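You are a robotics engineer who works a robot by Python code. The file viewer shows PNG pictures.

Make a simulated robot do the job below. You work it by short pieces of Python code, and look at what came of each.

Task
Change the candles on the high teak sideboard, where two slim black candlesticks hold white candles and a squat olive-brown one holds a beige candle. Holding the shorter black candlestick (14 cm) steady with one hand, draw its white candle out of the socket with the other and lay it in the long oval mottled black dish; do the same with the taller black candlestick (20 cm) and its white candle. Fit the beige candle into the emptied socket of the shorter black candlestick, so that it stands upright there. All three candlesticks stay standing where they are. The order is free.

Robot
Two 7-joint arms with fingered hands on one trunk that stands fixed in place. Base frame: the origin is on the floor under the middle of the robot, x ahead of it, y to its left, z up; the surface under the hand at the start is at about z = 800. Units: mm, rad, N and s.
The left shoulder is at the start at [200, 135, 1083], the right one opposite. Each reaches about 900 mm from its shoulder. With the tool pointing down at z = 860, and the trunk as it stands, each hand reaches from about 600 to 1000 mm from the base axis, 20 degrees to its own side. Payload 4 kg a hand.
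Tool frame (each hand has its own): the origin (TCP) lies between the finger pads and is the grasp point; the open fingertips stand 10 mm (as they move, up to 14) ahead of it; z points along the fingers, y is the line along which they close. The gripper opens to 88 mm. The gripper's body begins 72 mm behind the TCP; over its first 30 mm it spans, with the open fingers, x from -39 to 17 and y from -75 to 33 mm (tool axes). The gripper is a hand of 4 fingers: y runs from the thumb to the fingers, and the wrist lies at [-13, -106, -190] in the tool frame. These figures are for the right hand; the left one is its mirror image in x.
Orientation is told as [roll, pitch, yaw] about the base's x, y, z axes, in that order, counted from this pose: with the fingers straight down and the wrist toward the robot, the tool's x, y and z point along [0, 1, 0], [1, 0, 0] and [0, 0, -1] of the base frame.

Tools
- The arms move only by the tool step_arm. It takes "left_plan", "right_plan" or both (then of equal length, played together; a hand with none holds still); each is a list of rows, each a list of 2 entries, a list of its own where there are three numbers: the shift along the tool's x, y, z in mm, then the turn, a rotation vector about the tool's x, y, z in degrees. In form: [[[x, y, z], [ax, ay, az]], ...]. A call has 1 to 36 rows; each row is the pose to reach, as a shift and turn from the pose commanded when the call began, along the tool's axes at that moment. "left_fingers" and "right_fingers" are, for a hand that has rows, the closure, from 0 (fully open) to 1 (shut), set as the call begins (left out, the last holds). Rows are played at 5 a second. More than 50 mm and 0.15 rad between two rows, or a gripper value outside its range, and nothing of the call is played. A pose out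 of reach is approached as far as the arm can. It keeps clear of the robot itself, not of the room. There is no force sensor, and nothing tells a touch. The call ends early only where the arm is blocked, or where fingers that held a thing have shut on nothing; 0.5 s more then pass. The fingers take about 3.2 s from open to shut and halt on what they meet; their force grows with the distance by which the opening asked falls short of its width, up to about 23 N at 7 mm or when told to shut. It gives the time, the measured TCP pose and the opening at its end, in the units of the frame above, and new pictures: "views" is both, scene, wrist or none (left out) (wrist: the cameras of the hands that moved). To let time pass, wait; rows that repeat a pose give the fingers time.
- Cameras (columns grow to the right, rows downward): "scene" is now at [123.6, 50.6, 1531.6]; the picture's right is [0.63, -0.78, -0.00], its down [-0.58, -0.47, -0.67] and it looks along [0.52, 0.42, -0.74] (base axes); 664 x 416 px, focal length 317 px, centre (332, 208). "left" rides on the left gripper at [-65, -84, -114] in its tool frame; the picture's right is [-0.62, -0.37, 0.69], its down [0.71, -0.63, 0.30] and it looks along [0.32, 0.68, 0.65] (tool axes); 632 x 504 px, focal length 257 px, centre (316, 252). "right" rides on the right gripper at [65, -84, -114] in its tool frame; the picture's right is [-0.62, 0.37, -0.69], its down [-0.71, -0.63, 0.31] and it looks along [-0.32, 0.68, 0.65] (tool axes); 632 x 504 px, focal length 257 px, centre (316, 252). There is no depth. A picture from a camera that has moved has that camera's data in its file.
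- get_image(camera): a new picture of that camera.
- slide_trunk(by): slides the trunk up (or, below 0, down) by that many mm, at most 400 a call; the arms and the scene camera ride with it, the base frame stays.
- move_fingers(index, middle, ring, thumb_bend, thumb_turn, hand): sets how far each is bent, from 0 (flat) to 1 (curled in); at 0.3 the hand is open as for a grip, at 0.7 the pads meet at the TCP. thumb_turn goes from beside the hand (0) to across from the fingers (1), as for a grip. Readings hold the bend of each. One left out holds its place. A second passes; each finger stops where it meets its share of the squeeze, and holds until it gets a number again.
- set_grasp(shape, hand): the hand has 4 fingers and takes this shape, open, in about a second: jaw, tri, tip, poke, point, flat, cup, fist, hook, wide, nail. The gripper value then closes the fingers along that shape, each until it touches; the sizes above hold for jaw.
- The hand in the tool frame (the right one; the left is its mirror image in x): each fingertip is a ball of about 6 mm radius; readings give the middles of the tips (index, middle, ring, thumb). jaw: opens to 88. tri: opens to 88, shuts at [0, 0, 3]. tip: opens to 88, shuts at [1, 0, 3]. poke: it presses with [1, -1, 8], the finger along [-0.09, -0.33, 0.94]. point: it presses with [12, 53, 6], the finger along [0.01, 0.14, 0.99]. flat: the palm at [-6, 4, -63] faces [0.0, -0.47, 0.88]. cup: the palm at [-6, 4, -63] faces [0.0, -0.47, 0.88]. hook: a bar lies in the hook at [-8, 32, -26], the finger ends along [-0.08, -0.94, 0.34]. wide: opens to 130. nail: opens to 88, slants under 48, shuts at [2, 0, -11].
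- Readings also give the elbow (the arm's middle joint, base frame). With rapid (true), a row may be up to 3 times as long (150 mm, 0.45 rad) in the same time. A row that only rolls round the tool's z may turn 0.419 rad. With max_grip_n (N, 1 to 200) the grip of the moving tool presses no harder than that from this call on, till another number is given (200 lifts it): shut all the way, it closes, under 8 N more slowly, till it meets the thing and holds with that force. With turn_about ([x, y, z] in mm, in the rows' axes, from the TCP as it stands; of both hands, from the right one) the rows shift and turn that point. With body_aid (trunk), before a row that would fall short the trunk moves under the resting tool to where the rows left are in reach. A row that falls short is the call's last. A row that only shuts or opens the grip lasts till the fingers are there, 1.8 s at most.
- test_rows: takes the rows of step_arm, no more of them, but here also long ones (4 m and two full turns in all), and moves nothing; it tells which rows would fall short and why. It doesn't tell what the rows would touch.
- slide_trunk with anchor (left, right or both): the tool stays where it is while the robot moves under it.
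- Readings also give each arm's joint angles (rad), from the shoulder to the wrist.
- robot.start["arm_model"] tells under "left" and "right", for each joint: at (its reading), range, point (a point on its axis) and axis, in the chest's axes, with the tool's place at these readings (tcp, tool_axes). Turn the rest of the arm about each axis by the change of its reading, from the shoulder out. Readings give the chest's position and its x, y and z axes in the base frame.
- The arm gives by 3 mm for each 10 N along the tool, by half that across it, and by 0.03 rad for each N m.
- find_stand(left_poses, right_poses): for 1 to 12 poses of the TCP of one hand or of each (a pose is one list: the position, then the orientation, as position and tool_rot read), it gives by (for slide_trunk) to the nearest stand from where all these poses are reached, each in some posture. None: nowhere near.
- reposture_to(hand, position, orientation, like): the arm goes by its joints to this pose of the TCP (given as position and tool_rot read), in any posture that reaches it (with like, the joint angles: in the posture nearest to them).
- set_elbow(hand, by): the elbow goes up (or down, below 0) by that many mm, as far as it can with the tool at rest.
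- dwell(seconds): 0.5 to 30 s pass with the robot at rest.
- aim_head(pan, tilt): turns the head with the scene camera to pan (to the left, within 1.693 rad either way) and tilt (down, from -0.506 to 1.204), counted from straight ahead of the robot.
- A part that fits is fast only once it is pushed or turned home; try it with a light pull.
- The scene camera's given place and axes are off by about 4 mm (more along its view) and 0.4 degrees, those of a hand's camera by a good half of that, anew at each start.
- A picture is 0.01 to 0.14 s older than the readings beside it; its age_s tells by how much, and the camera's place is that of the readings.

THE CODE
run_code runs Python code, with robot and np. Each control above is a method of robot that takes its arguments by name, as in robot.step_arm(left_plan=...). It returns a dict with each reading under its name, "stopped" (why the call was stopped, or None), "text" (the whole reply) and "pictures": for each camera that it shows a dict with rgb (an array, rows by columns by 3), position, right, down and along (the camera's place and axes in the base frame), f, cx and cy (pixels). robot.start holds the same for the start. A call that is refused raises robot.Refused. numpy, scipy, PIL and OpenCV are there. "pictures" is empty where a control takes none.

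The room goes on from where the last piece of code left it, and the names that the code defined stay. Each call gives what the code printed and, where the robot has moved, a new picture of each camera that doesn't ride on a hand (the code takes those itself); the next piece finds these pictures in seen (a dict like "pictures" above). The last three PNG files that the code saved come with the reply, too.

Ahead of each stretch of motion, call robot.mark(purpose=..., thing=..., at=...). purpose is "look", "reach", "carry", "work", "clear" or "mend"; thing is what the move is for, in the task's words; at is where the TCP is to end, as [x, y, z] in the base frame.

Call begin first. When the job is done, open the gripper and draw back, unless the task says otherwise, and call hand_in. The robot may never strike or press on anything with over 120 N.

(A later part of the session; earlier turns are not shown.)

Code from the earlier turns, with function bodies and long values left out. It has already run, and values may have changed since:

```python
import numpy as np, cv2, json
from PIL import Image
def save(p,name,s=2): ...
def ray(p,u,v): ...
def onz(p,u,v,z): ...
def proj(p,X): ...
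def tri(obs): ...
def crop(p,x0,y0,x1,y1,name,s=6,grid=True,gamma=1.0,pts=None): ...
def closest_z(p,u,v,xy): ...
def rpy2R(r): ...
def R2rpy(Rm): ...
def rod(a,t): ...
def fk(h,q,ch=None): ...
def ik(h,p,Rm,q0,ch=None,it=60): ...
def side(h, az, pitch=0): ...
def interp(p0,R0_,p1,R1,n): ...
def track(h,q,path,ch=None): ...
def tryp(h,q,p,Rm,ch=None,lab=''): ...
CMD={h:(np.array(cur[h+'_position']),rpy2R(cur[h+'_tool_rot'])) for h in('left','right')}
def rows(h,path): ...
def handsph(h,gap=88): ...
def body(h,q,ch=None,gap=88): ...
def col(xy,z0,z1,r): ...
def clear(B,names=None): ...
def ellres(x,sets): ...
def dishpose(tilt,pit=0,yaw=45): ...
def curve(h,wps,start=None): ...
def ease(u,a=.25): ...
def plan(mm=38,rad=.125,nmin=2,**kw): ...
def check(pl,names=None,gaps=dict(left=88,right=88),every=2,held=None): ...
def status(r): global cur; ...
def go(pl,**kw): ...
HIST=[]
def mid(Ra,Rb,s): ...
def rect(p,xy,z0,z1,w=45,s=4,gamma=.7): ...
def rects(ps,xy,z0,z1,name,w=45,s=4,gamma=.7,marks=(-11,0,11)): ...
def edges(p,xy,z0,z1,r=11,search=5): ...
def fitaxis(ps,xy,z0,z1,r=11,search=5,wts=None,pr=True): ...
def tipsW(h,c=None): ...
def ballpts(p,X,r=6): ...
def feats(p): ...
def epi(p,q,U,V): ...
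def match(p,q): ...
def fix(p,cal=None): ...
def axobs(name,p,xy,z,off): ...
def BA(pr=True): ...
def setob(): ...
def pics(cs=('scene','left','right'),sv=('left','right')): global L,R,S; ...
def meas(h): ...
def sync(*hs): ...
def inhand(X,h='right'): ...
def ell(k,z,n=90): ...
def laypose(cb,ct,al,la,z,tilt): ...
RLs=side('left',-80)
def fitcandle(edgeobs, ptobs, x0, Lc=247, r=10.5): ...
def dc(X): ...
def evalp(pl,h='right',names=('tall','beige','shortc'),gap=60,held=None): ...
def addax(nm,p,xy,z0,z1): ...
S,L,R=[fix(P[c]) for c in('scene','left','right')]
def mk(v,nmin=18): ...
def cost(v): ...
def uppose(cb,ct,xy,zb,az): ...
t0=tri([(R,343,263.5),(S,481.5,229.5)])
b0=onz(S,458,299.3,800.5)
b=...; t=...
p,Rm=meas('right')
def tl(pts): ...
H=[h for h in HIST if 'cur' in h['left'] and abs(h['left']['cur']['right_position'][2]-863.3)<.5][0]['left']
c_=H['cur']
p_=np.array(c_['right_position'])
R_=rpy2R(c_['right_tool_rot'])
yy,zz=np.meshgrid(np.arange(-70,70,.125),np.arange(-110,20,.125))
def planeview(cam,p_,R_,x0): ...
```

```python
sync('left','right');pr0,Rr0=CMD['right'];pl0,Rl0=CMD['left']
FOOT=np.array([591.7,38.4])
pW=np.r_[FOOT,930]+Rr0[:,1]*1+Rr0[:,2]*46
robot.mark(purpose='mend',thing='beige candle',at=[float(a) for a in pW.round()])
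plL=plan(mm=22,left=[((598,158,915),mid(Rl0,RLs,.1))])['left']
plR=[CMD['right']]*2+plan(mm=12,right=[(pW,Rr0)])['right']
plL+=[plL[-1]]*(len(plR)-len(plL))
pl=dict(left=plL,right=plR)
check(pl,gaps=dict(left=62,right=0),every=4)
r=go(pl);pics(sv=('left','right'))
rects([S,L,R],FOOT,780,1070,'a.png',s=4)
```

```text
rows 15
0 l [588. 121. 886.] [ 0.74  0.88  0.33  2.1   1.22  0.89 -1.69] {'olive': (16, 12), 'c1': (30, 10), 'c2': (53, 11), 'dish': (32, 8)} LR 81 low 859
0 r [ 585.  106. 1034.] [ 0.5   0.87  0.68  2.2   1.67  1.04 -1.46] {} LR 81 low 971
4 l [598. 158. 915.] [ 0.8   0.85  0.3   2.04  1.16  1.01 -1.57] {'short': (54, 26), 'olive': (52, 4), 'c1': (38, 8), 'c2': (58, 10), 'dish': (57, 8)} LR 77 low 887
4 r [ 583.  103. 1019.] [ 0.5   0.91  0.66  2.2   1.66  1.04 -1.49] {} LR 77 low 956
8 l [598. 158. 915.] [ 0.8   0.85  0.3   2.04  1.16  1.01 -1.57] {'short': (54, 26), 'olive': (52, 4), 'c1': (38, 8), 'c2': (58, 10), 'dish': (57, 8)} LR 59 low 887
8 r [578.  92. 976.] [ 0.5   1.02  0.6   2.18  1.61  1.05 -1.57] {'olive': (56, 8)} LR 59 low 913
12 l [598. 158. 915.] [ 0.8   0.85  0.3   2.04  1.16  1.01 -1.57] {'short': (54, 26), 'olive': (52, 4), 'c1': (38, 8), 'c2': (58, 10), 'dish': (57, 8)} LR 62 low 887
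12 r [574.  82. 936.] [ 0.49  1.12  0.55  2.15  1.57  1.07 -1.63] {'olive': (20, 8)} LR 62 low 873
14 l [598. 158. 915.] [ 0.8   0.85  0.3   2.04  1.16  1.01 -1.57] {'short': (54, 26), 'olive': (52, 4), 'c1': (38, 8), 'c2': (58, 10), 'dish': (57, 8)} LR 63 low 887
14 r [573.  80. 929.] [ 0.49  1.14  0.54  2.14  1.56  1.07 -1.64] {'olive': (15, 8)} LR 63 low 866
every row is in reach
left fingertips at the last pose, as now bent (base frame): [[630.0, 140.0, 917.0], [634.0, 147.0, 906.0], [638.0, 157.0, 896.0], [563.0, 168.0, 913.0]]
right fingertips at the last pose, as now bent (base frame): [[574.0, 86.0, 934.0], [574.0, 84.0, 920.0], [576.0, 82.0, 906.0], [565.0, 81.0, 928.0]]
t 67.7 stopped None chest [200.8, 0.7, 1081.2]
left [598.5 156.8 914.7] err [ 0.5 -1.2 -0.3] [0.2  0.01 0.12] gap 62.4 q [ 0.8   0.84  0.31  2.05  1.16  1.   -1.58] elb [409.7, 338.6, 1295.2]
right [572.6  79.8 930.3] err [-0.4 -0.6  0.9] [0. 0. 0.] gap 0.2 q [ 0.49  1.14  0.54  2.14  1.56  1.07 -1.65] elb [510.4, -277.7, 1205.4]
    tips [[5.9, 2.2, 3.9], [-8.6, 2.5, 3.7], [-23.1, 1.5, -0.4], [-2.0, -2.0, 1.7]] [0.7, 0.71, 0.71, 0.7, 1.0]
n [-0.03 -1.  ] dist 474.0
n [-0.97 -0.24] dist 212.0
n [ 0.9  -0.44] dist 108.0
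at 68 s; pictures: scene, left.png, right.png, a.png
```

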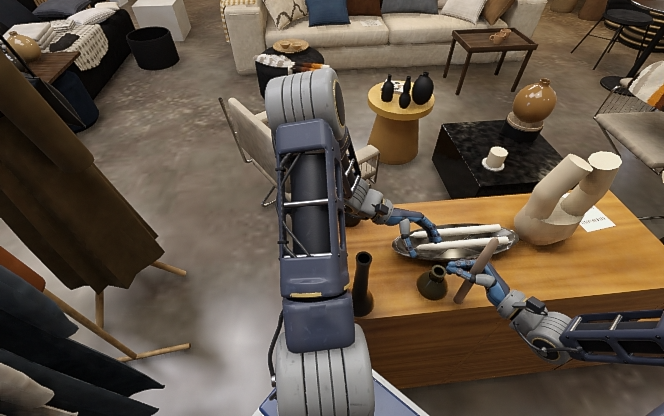

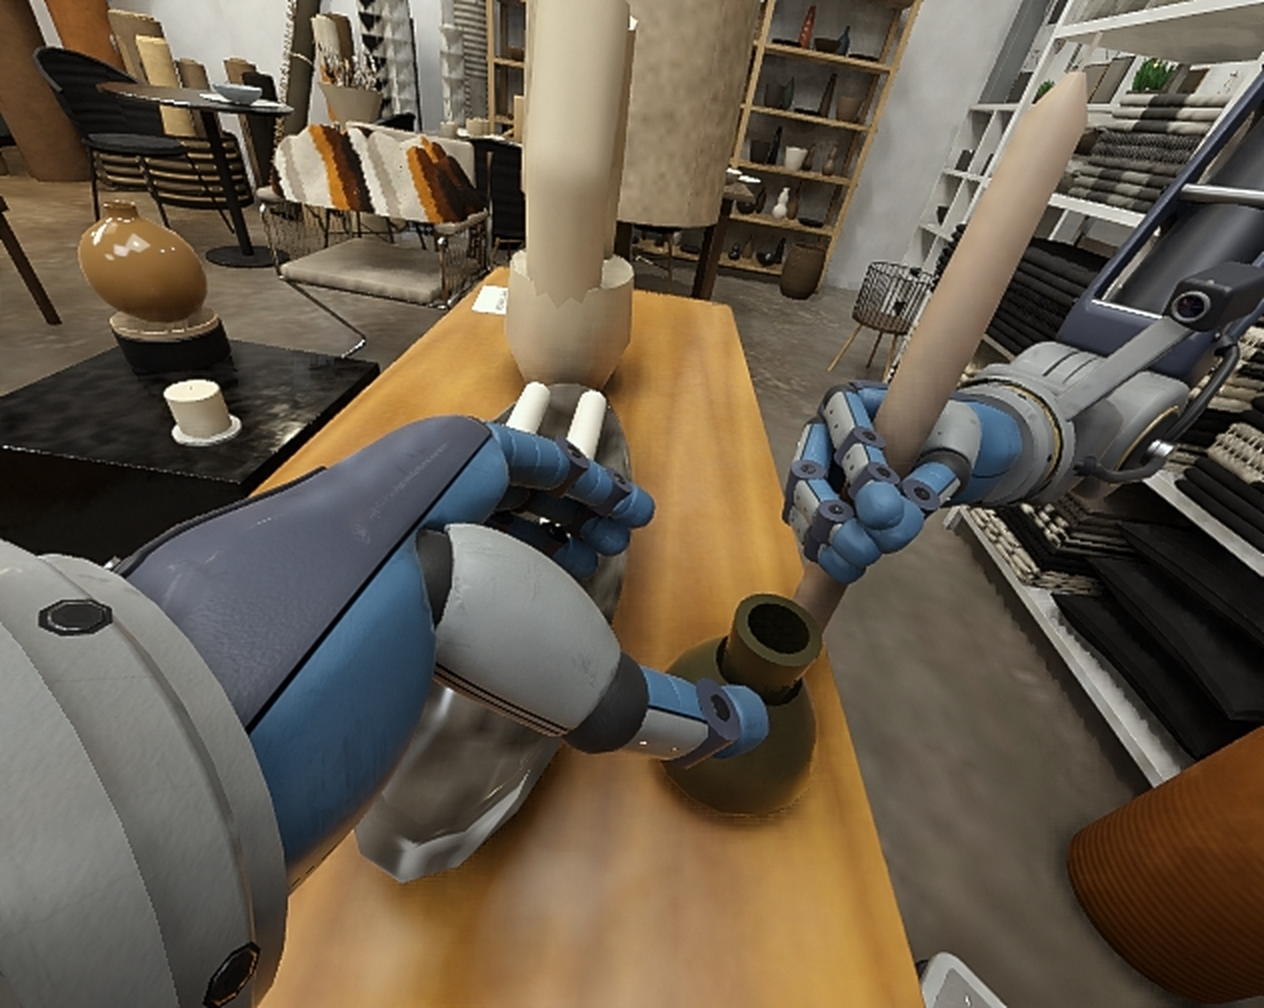

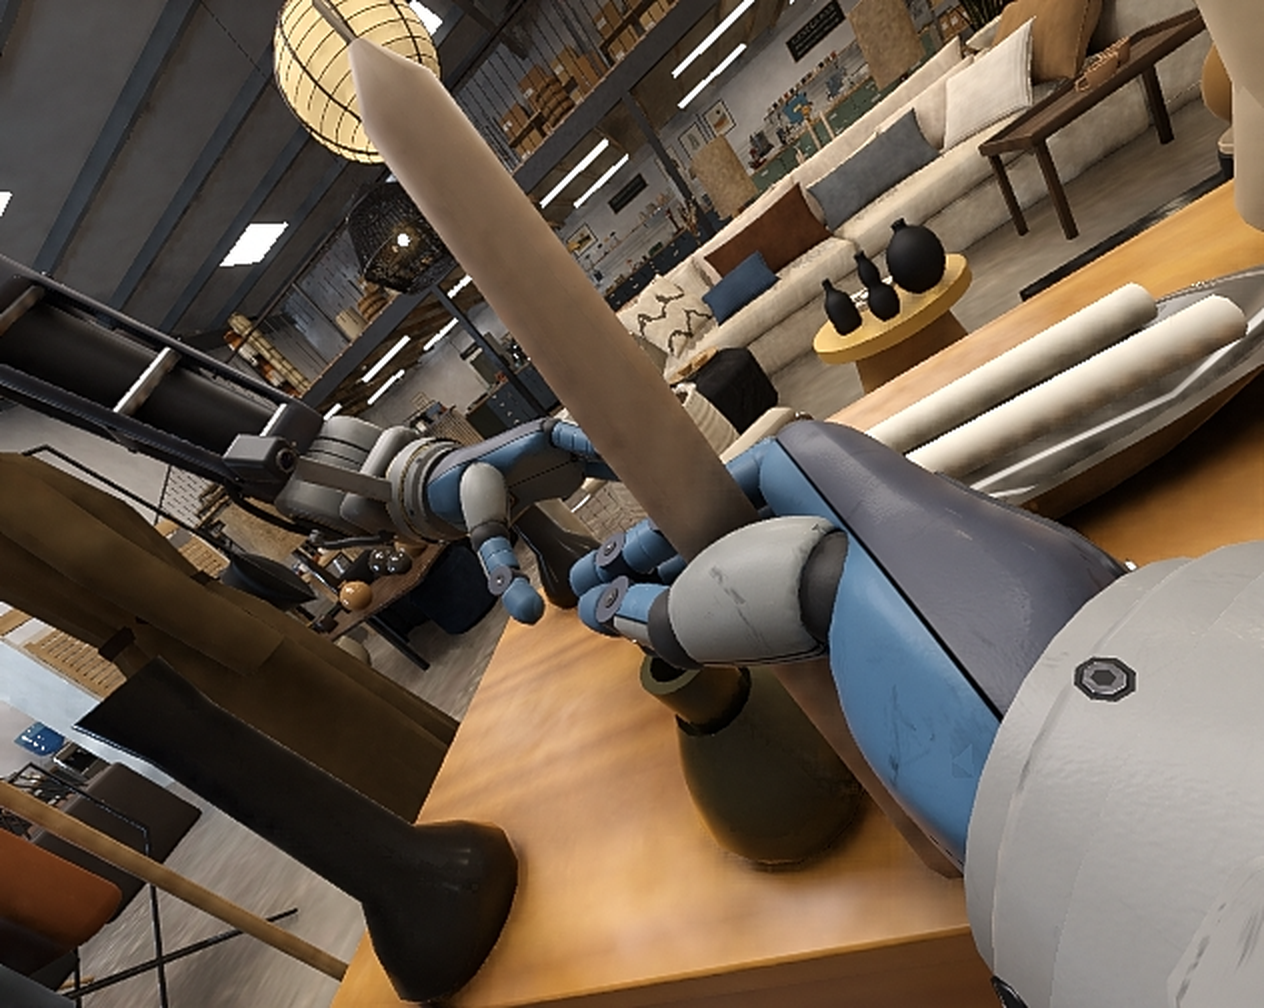

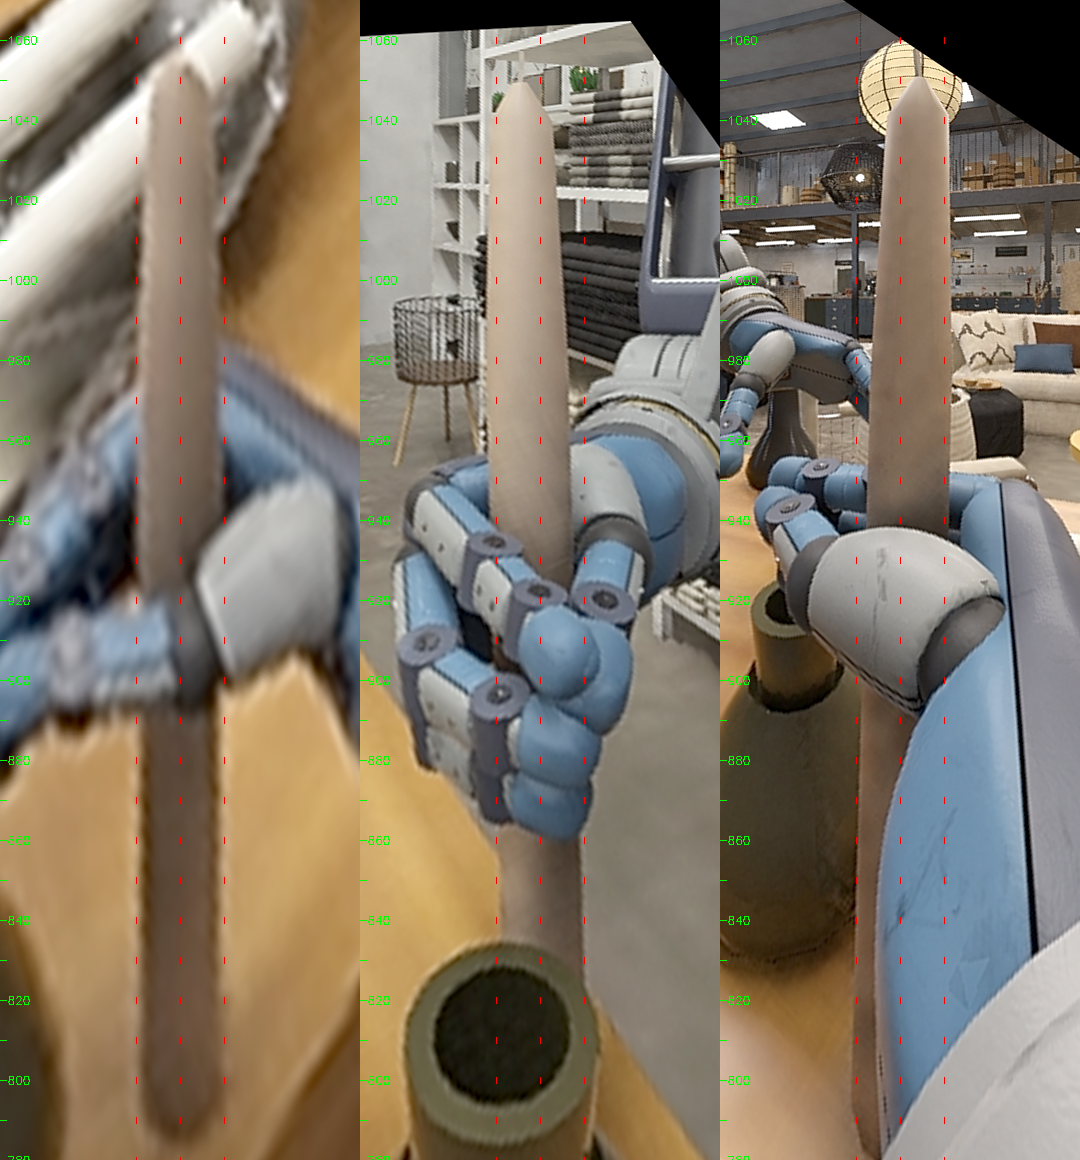

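```python
r=robot.move_fingers(ring=1.0,hand='right');status(r);pics(sv=('right',))
rects([S,L,R],FOOT,780,1070,'a.png',s=4)
crop(L,370,160,530,320,'b.png',6,gamma=.7)
```

```text
t 69.3 stopped None chest [200.8, 0.7, 1081.2]
left [598.6 156.8 914.8] err [ 0.6 -1.2 -0.2] [0.2  0.01 0.12] gap 62.4 q [ 0.8   0.84  0.31  2.05  1.16  1.   -1.58] elb [409.7, 338.6, 1295.2]
right [572.3  80.  930.4] err [-0.7 -0.4  1. ] [0. 0. 0.] gap 0.2 q [ 0.49  1.14  0.54  2.14  1.57  1.07 -1.65] elb [507.3, -280.4, 1205.0]
    tips [[5.9, 1.6, 2.6], [-10.1, 1.6, 4.3], [-19.6, -16.7, -14.6], [-1.4, -1.1, 1.1]] [0.7, 0.71, 0.81, 0.7, 1.0]
n [-0.03 -1.  ] dist 474.0
n [-0.97 -0.24] dist 212.0
n [ 0.9  -0.44] dist 108.0
at 69 s; pictures: scene, right.png, a.png, b.png
```

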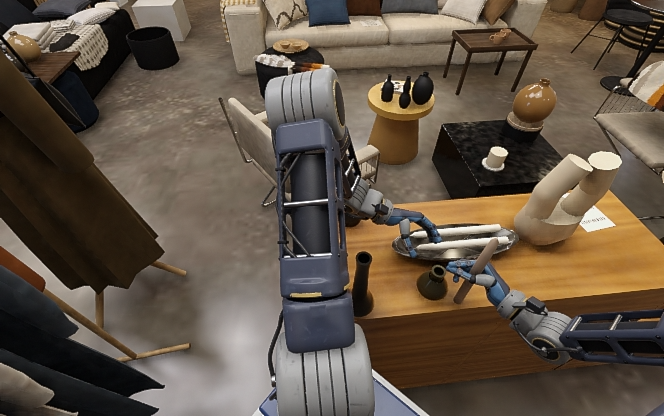

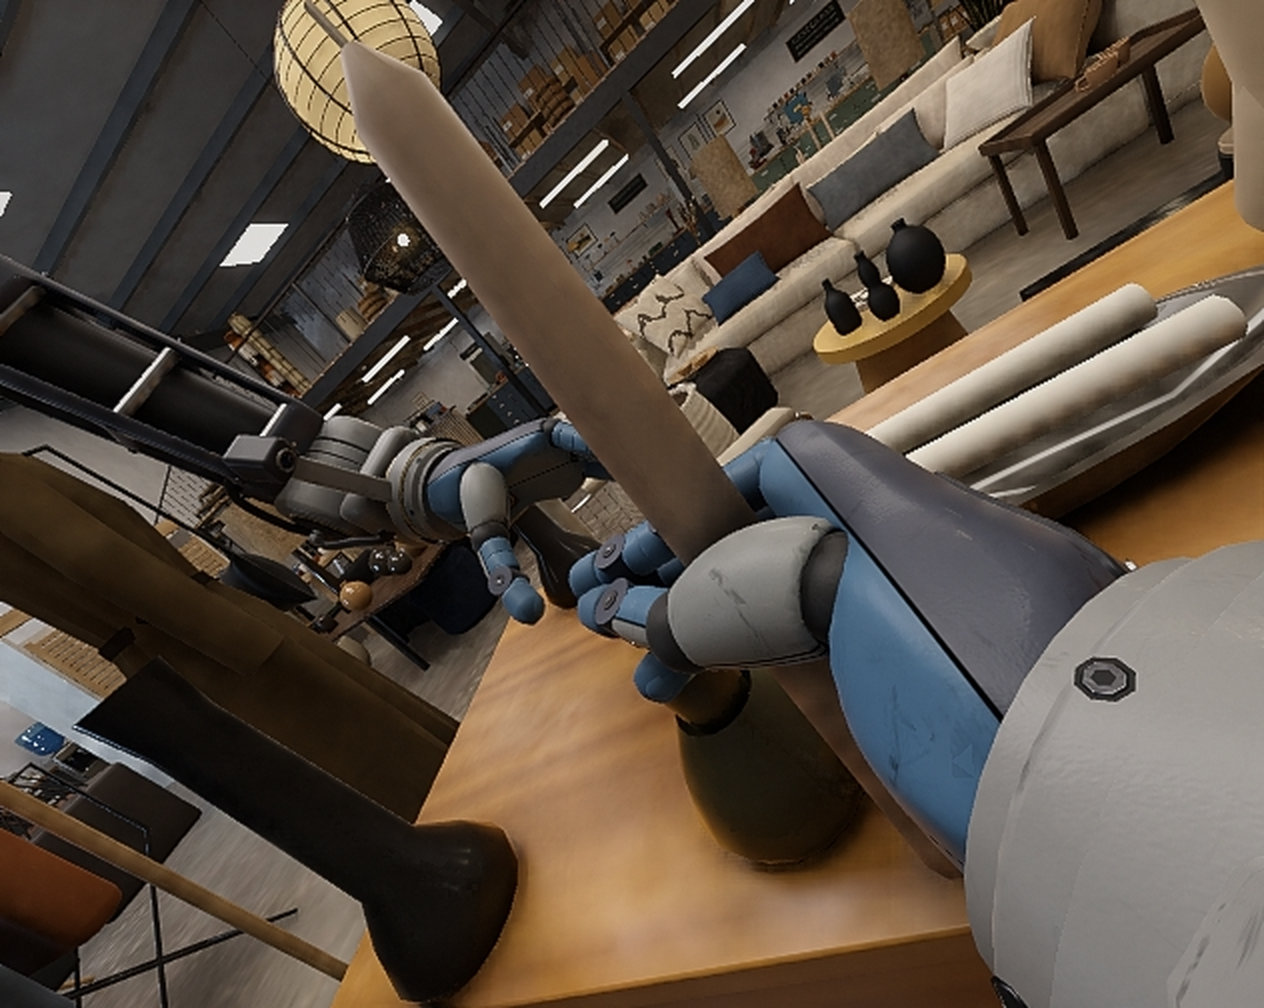

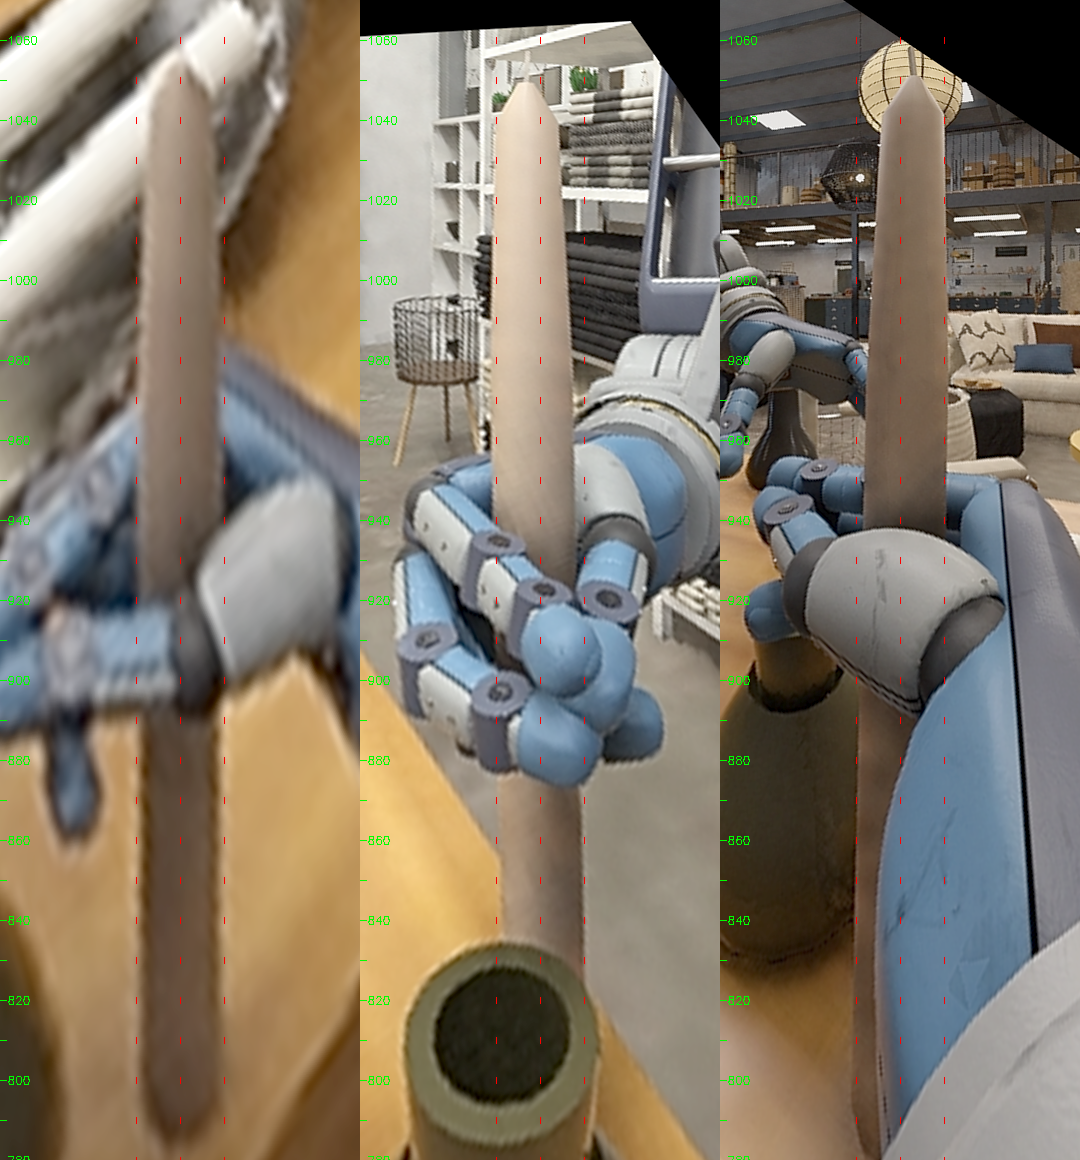

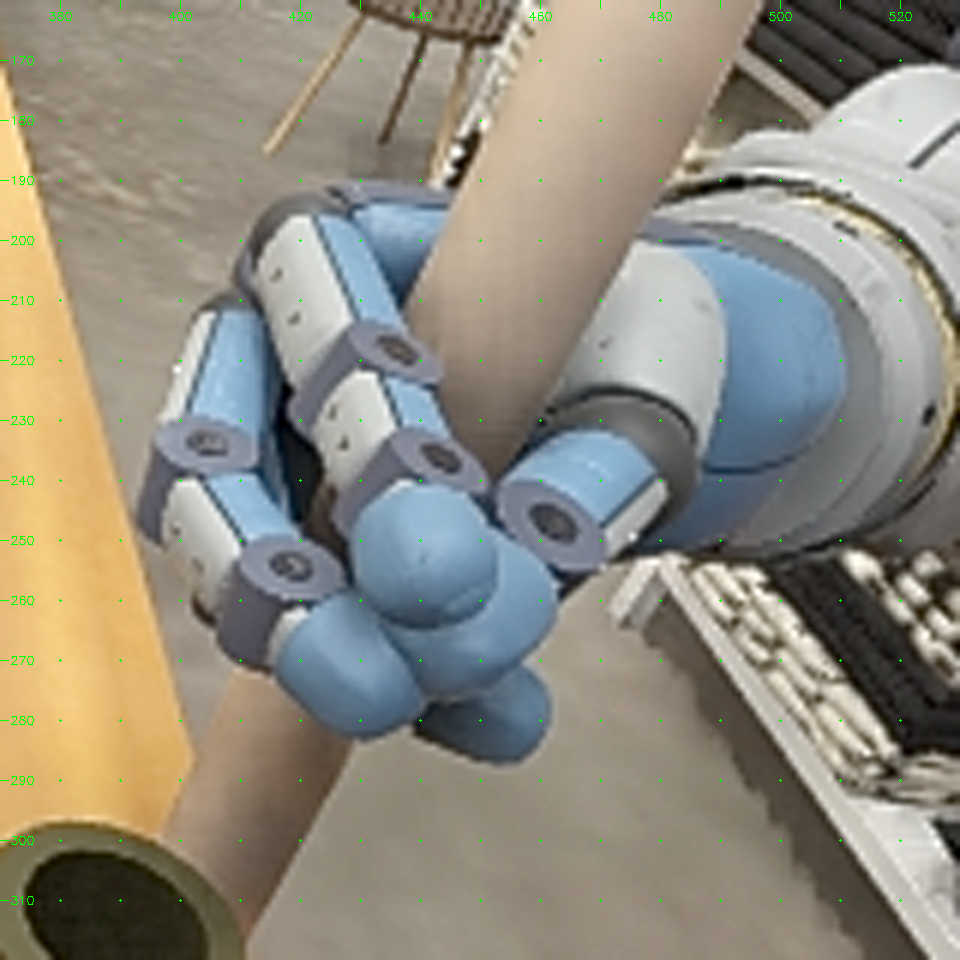

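```python
r=robot.move_fingers(thumb_bend=0.2,hand='right');status(r);pics(sv=('right',))
rects([S,L,R],FOOT,780,1070,'a.png',s=4)
crop(L,370,160,530,320,'b.png',6,gamma=.7)
a_=fitaxis([S,L,R],FOOT,955,985,r=10.3,search=3,wts=[.5,1,1]);print(inhand(np.r_[a_,930]))
```

```text
t 70.6 stopped None chest [200.8, 0.7, 1081.2]
left [598.6 156.8 914.8] err [ 0.6 -1.2 -0.2] [0.2  0.01 0.12] gap 62.4 q [ 0.8   0.84  0.31  2.05  1.16  1.   -1.58] elb [409.7, 338.6, 1295.2]
right [572.3  80.  930.4] err [-0.7 -0.4  1. ] [0. 0. 0.] gap 32.4 q [ 0.49  1.14  0.54  2.14  1.57  1.07 -1.65] elb [507.3, -280.4, 1205.0]
    tips [[4.8, -4.3, 0.9], [-8.8, -1.2, 1.8], [-18.7, -21.1, -24.9], [-6.8, -49.3, 0.4]] [0.72, 0.72, 0.85, 0.33, 1.0]
n [-0.03 -1.  ] dist 474.0
n [-0.97 -0.24] dist 212.0
n [ 0.9  -0.44] dist 108.0
z 955 985 xy [589.95  38.54] offs [-0.05  1.65 -1.65] res [ 0.04 -0.01 -0.01] widths [20.2 20.6 20.8]
[ -1.02  -1.74 -45.02]
at 71 s; pictures: scene, right.png, a.png, b.png
```

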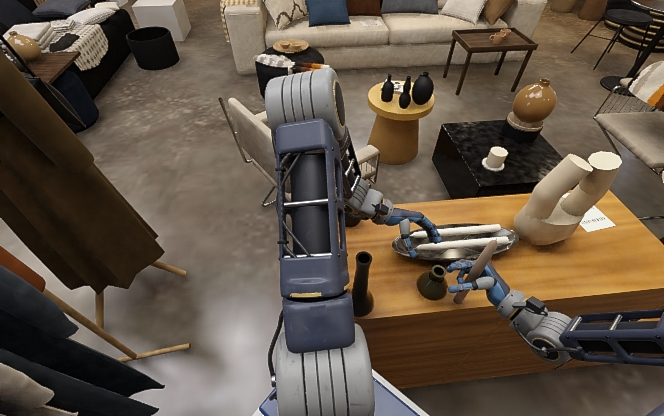

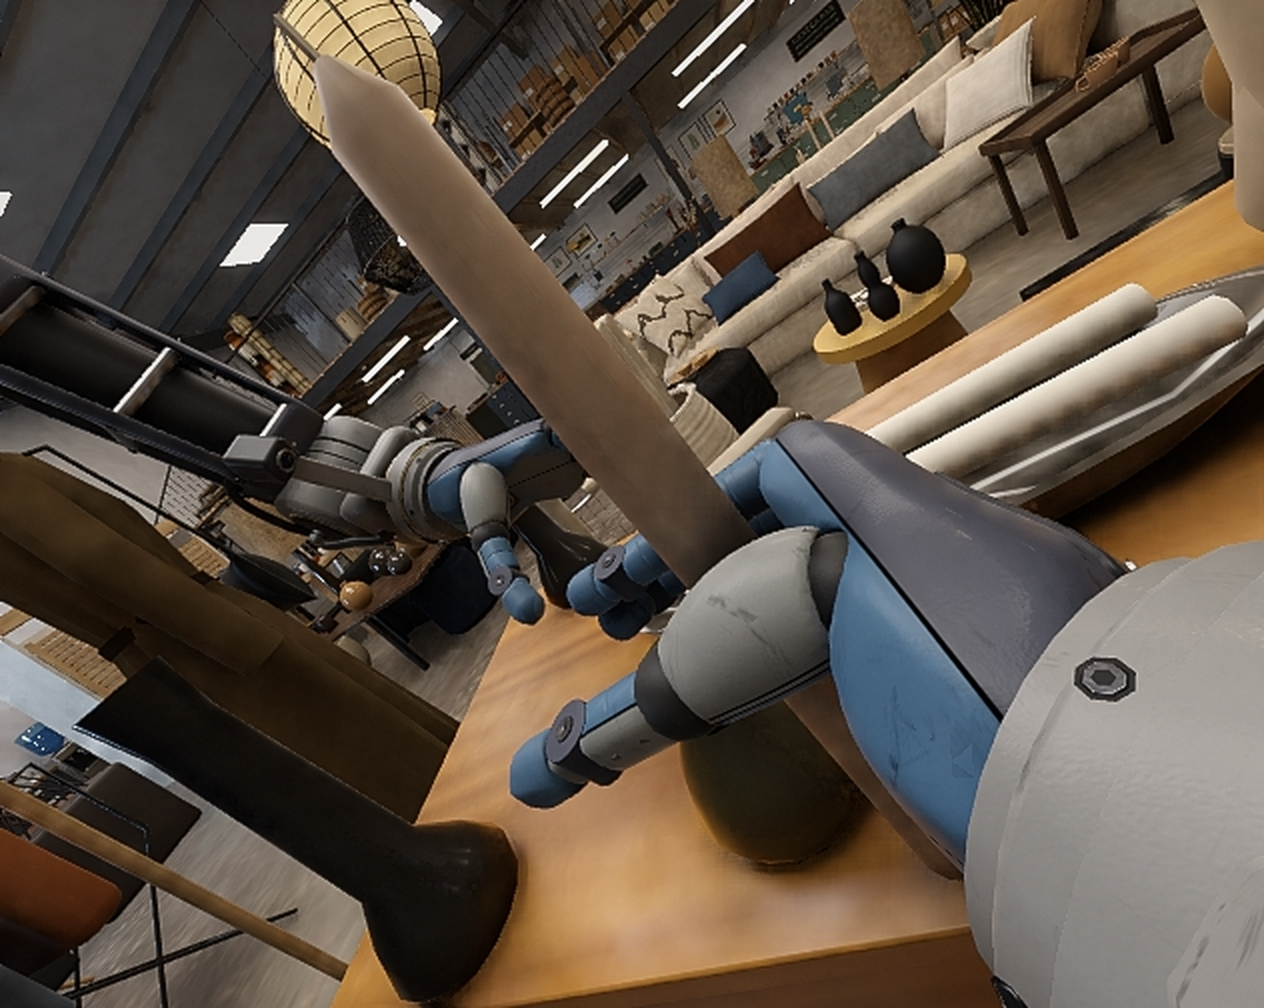

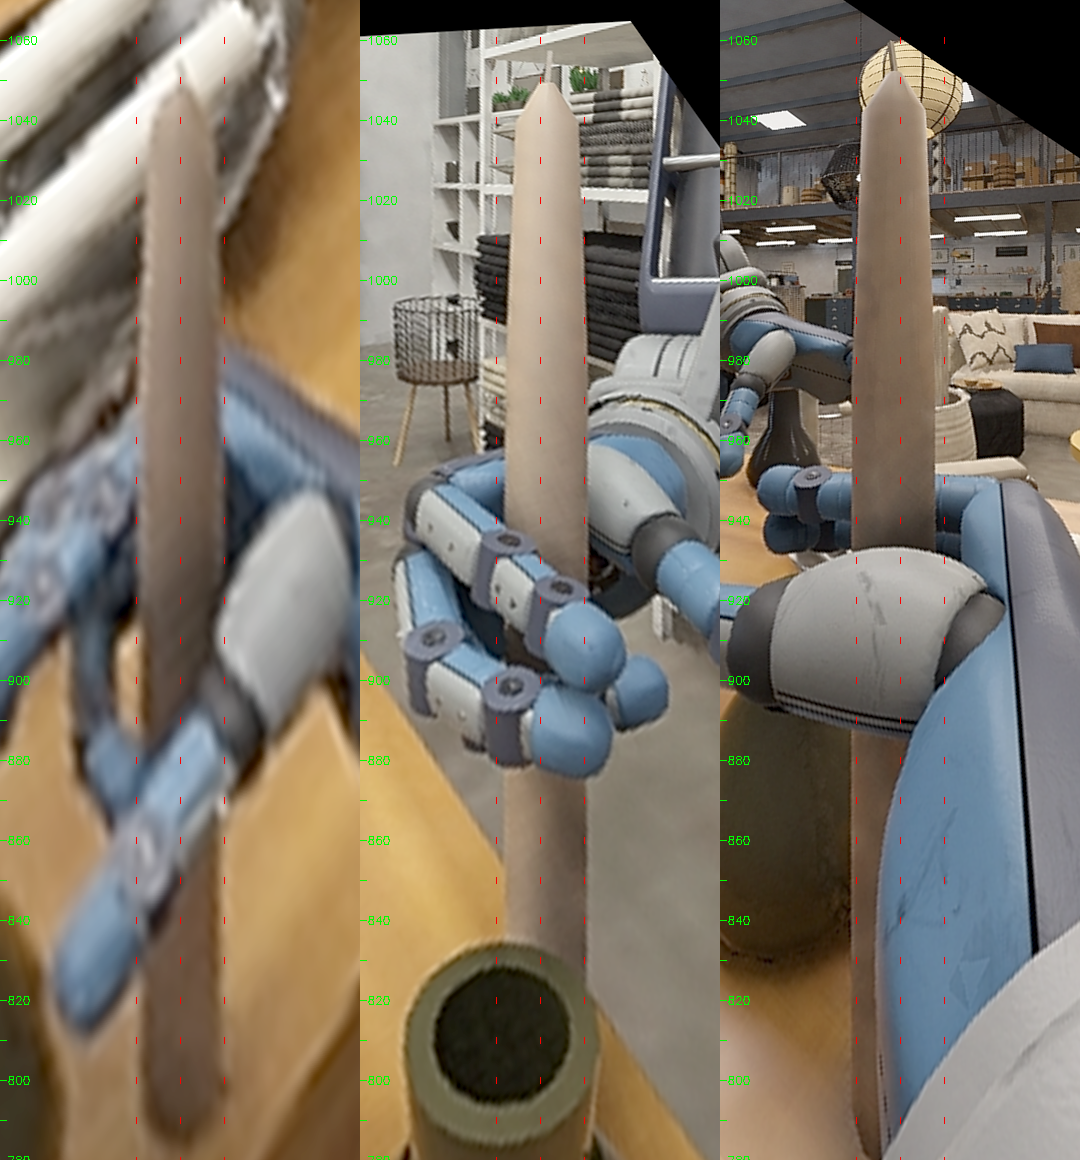

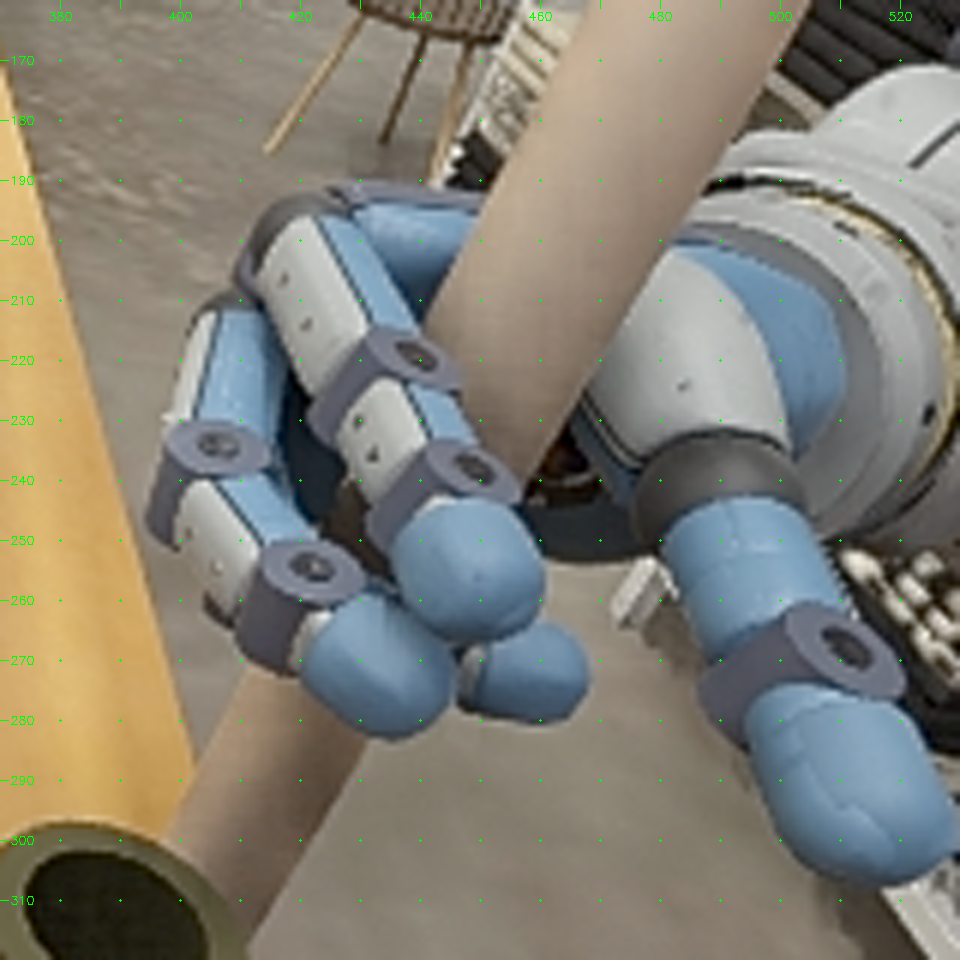

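```python
r=robot.move_fingers(index=1.0,middle=1.0,ring=1.0,hand='right');status(r);pics(sv=('right',))
rects([S,L,R],FOOT,780,1070,'a.png',s=4)
crop(L,370,160,530,320,'b.png',6,gamma=.7)
```

```text
t 71.9 stopped None chest [200.8, 0.7, 1081.2]
left [598.6 156.8 914.8] err [ 0.6 -1.2 -0.2] [0.2  0.01 0.12] gap 62.4 q [ 0.8   0.84  0.31  2.05  1.16  1.   -1.58] elb [409.7, 338.6, 1295.2]
right [572.3  80.  930.4] err [-0.7 -0.4  1. ] [0. 0. 0.] gap 39.4 q [ 0.49  1.14  0.54  2.14  1.57  1.07 -1.65] elb [507.3, -280.4, 1205.0]
    tips [[4.8, -3.3, 2.5], [-8.1, -16.6, -10.8], [-19.2, -19.7, -33.8], [-7.7, -56.3, -1.3]] [0.72, 0.8, 0.89, 0.2, 1.0]
n [-0.03 -1.  ] dist 474.0
n [-0.97 -0.24] dist 212.0
n [ 0.9  -0.44] dist 108.0
at 72 s; pictures: scene, right.png, a.png, b.png
```

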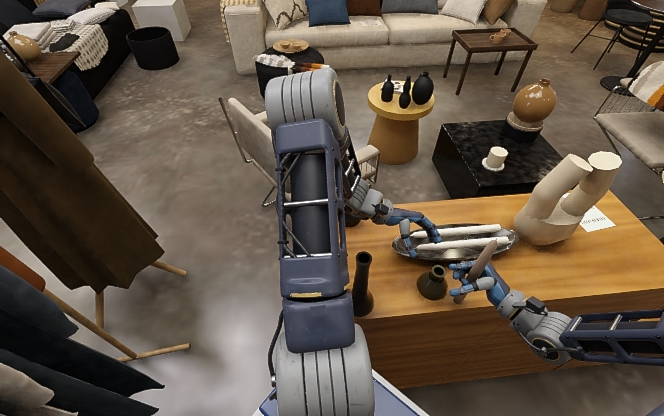

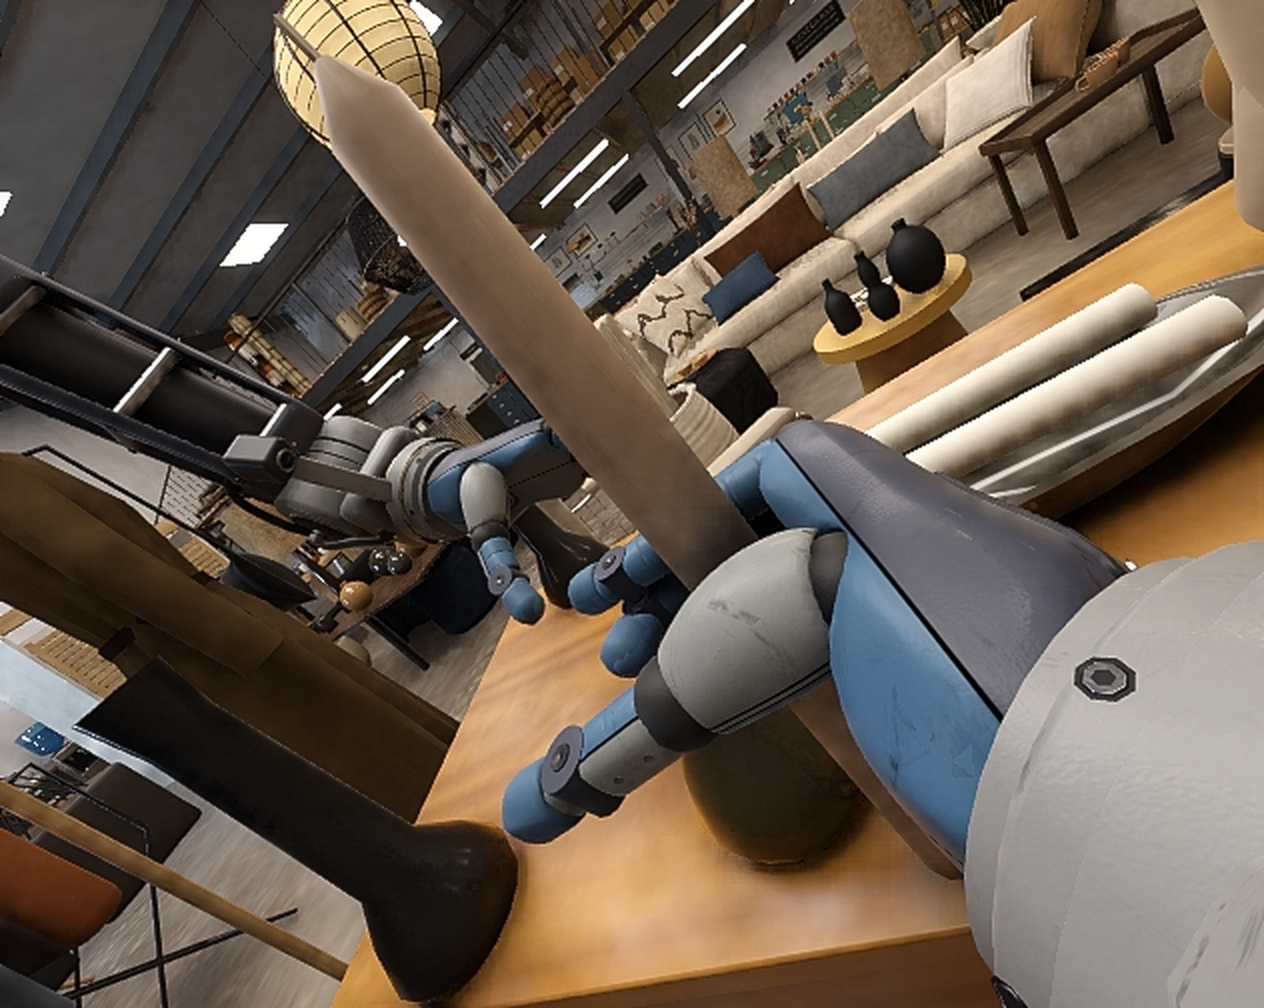

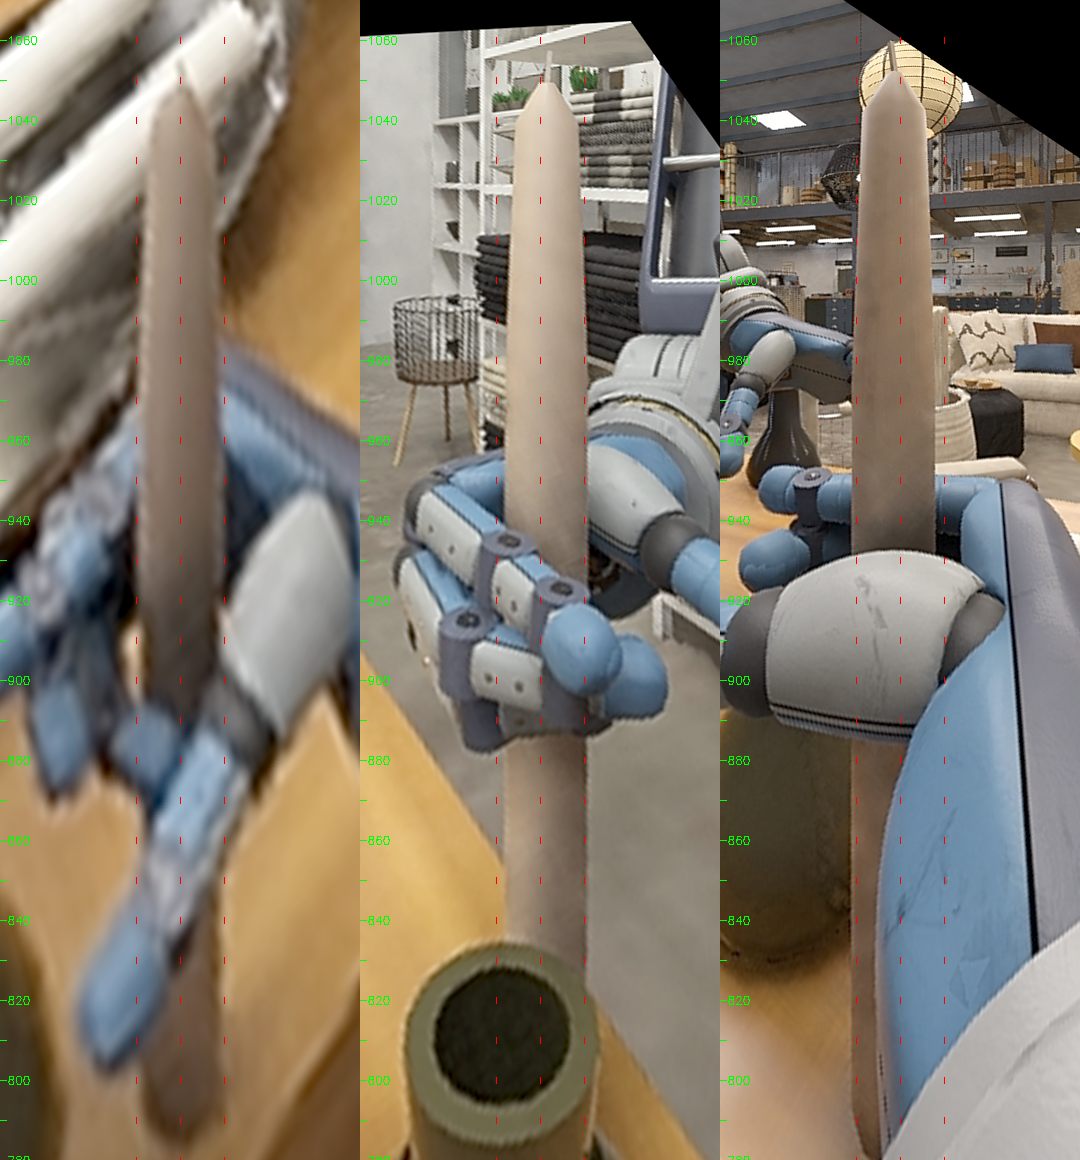

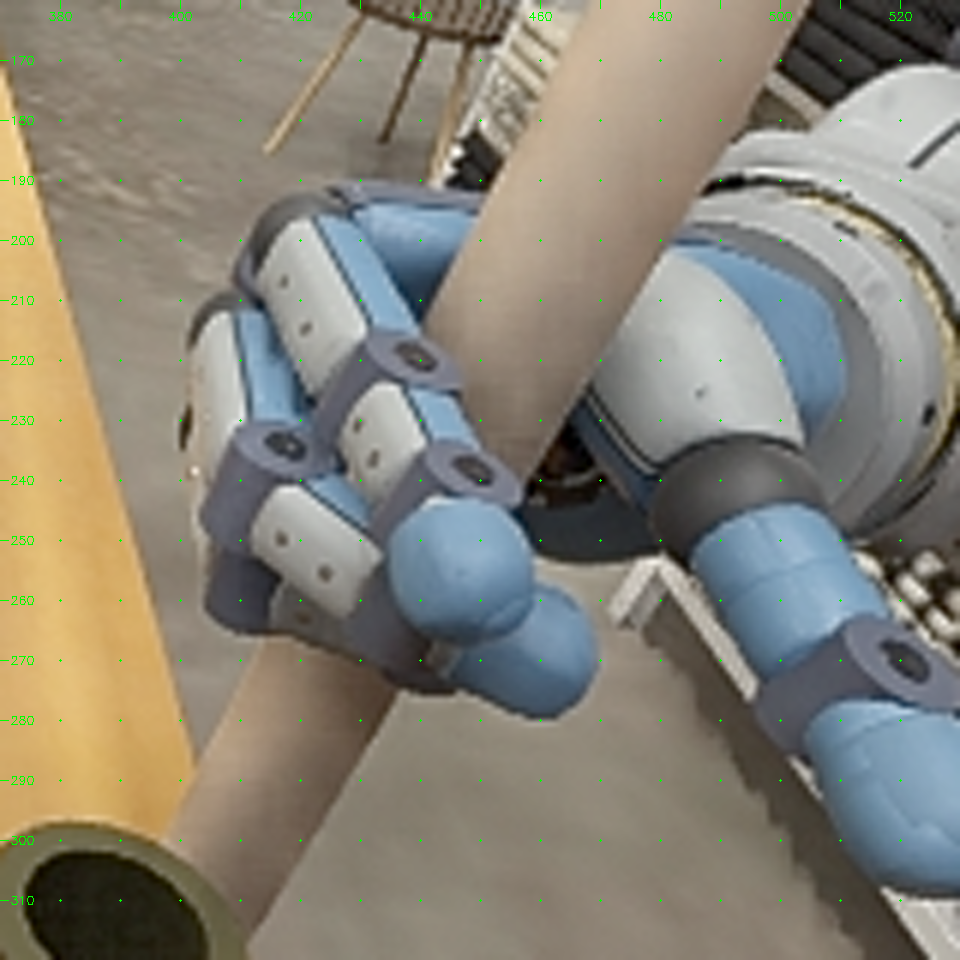

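```python
r=robot.dwell(seconds=2);status(r);pics(sv=('right',))
rects([S,L,R],FOOT,780,1070,'a.png',s=4)
crop(L,370,160,530,320,'b.png',6,gamma=.7)
```

```text
t 73.9 stopped None chest [200.8, 0.7, 1081.2]
left [598.5 156.8 914.7] err [ 0.5 -1.2 -0.3] [0.2  0.01 0.12] gap 62.4 q [ 0.8   0.84  0.31  2.05  1.16  1.   -1.58] elb [409.7, 338.6, 1295.2]
right [572.2  80.  930.4] err [-0.8 -0.4  1. ] [0. 0. 0.] gap 40.3 q [ 0.49  1.14  0.54  2.14  1.57  1.07 -1.65] elb [507.3, -280.4, 1205.0]
    tips [[4.5, -1.5, 2.5], [-9.2, -18.3, -24.1], [-19.5, -15.4, -46.4], [-7.7, -56.3, -1.3]] [0.71, 0.86, 0.95, 0.2, 1.0]
n [-0.03 -1.  ] dist 474.0
n [-0.97 -0.24] dist 212.0
n [ 0.9  -0.44] dist 108.0
at 74 s; pictures: scene, right.png, a.png, b.png
```

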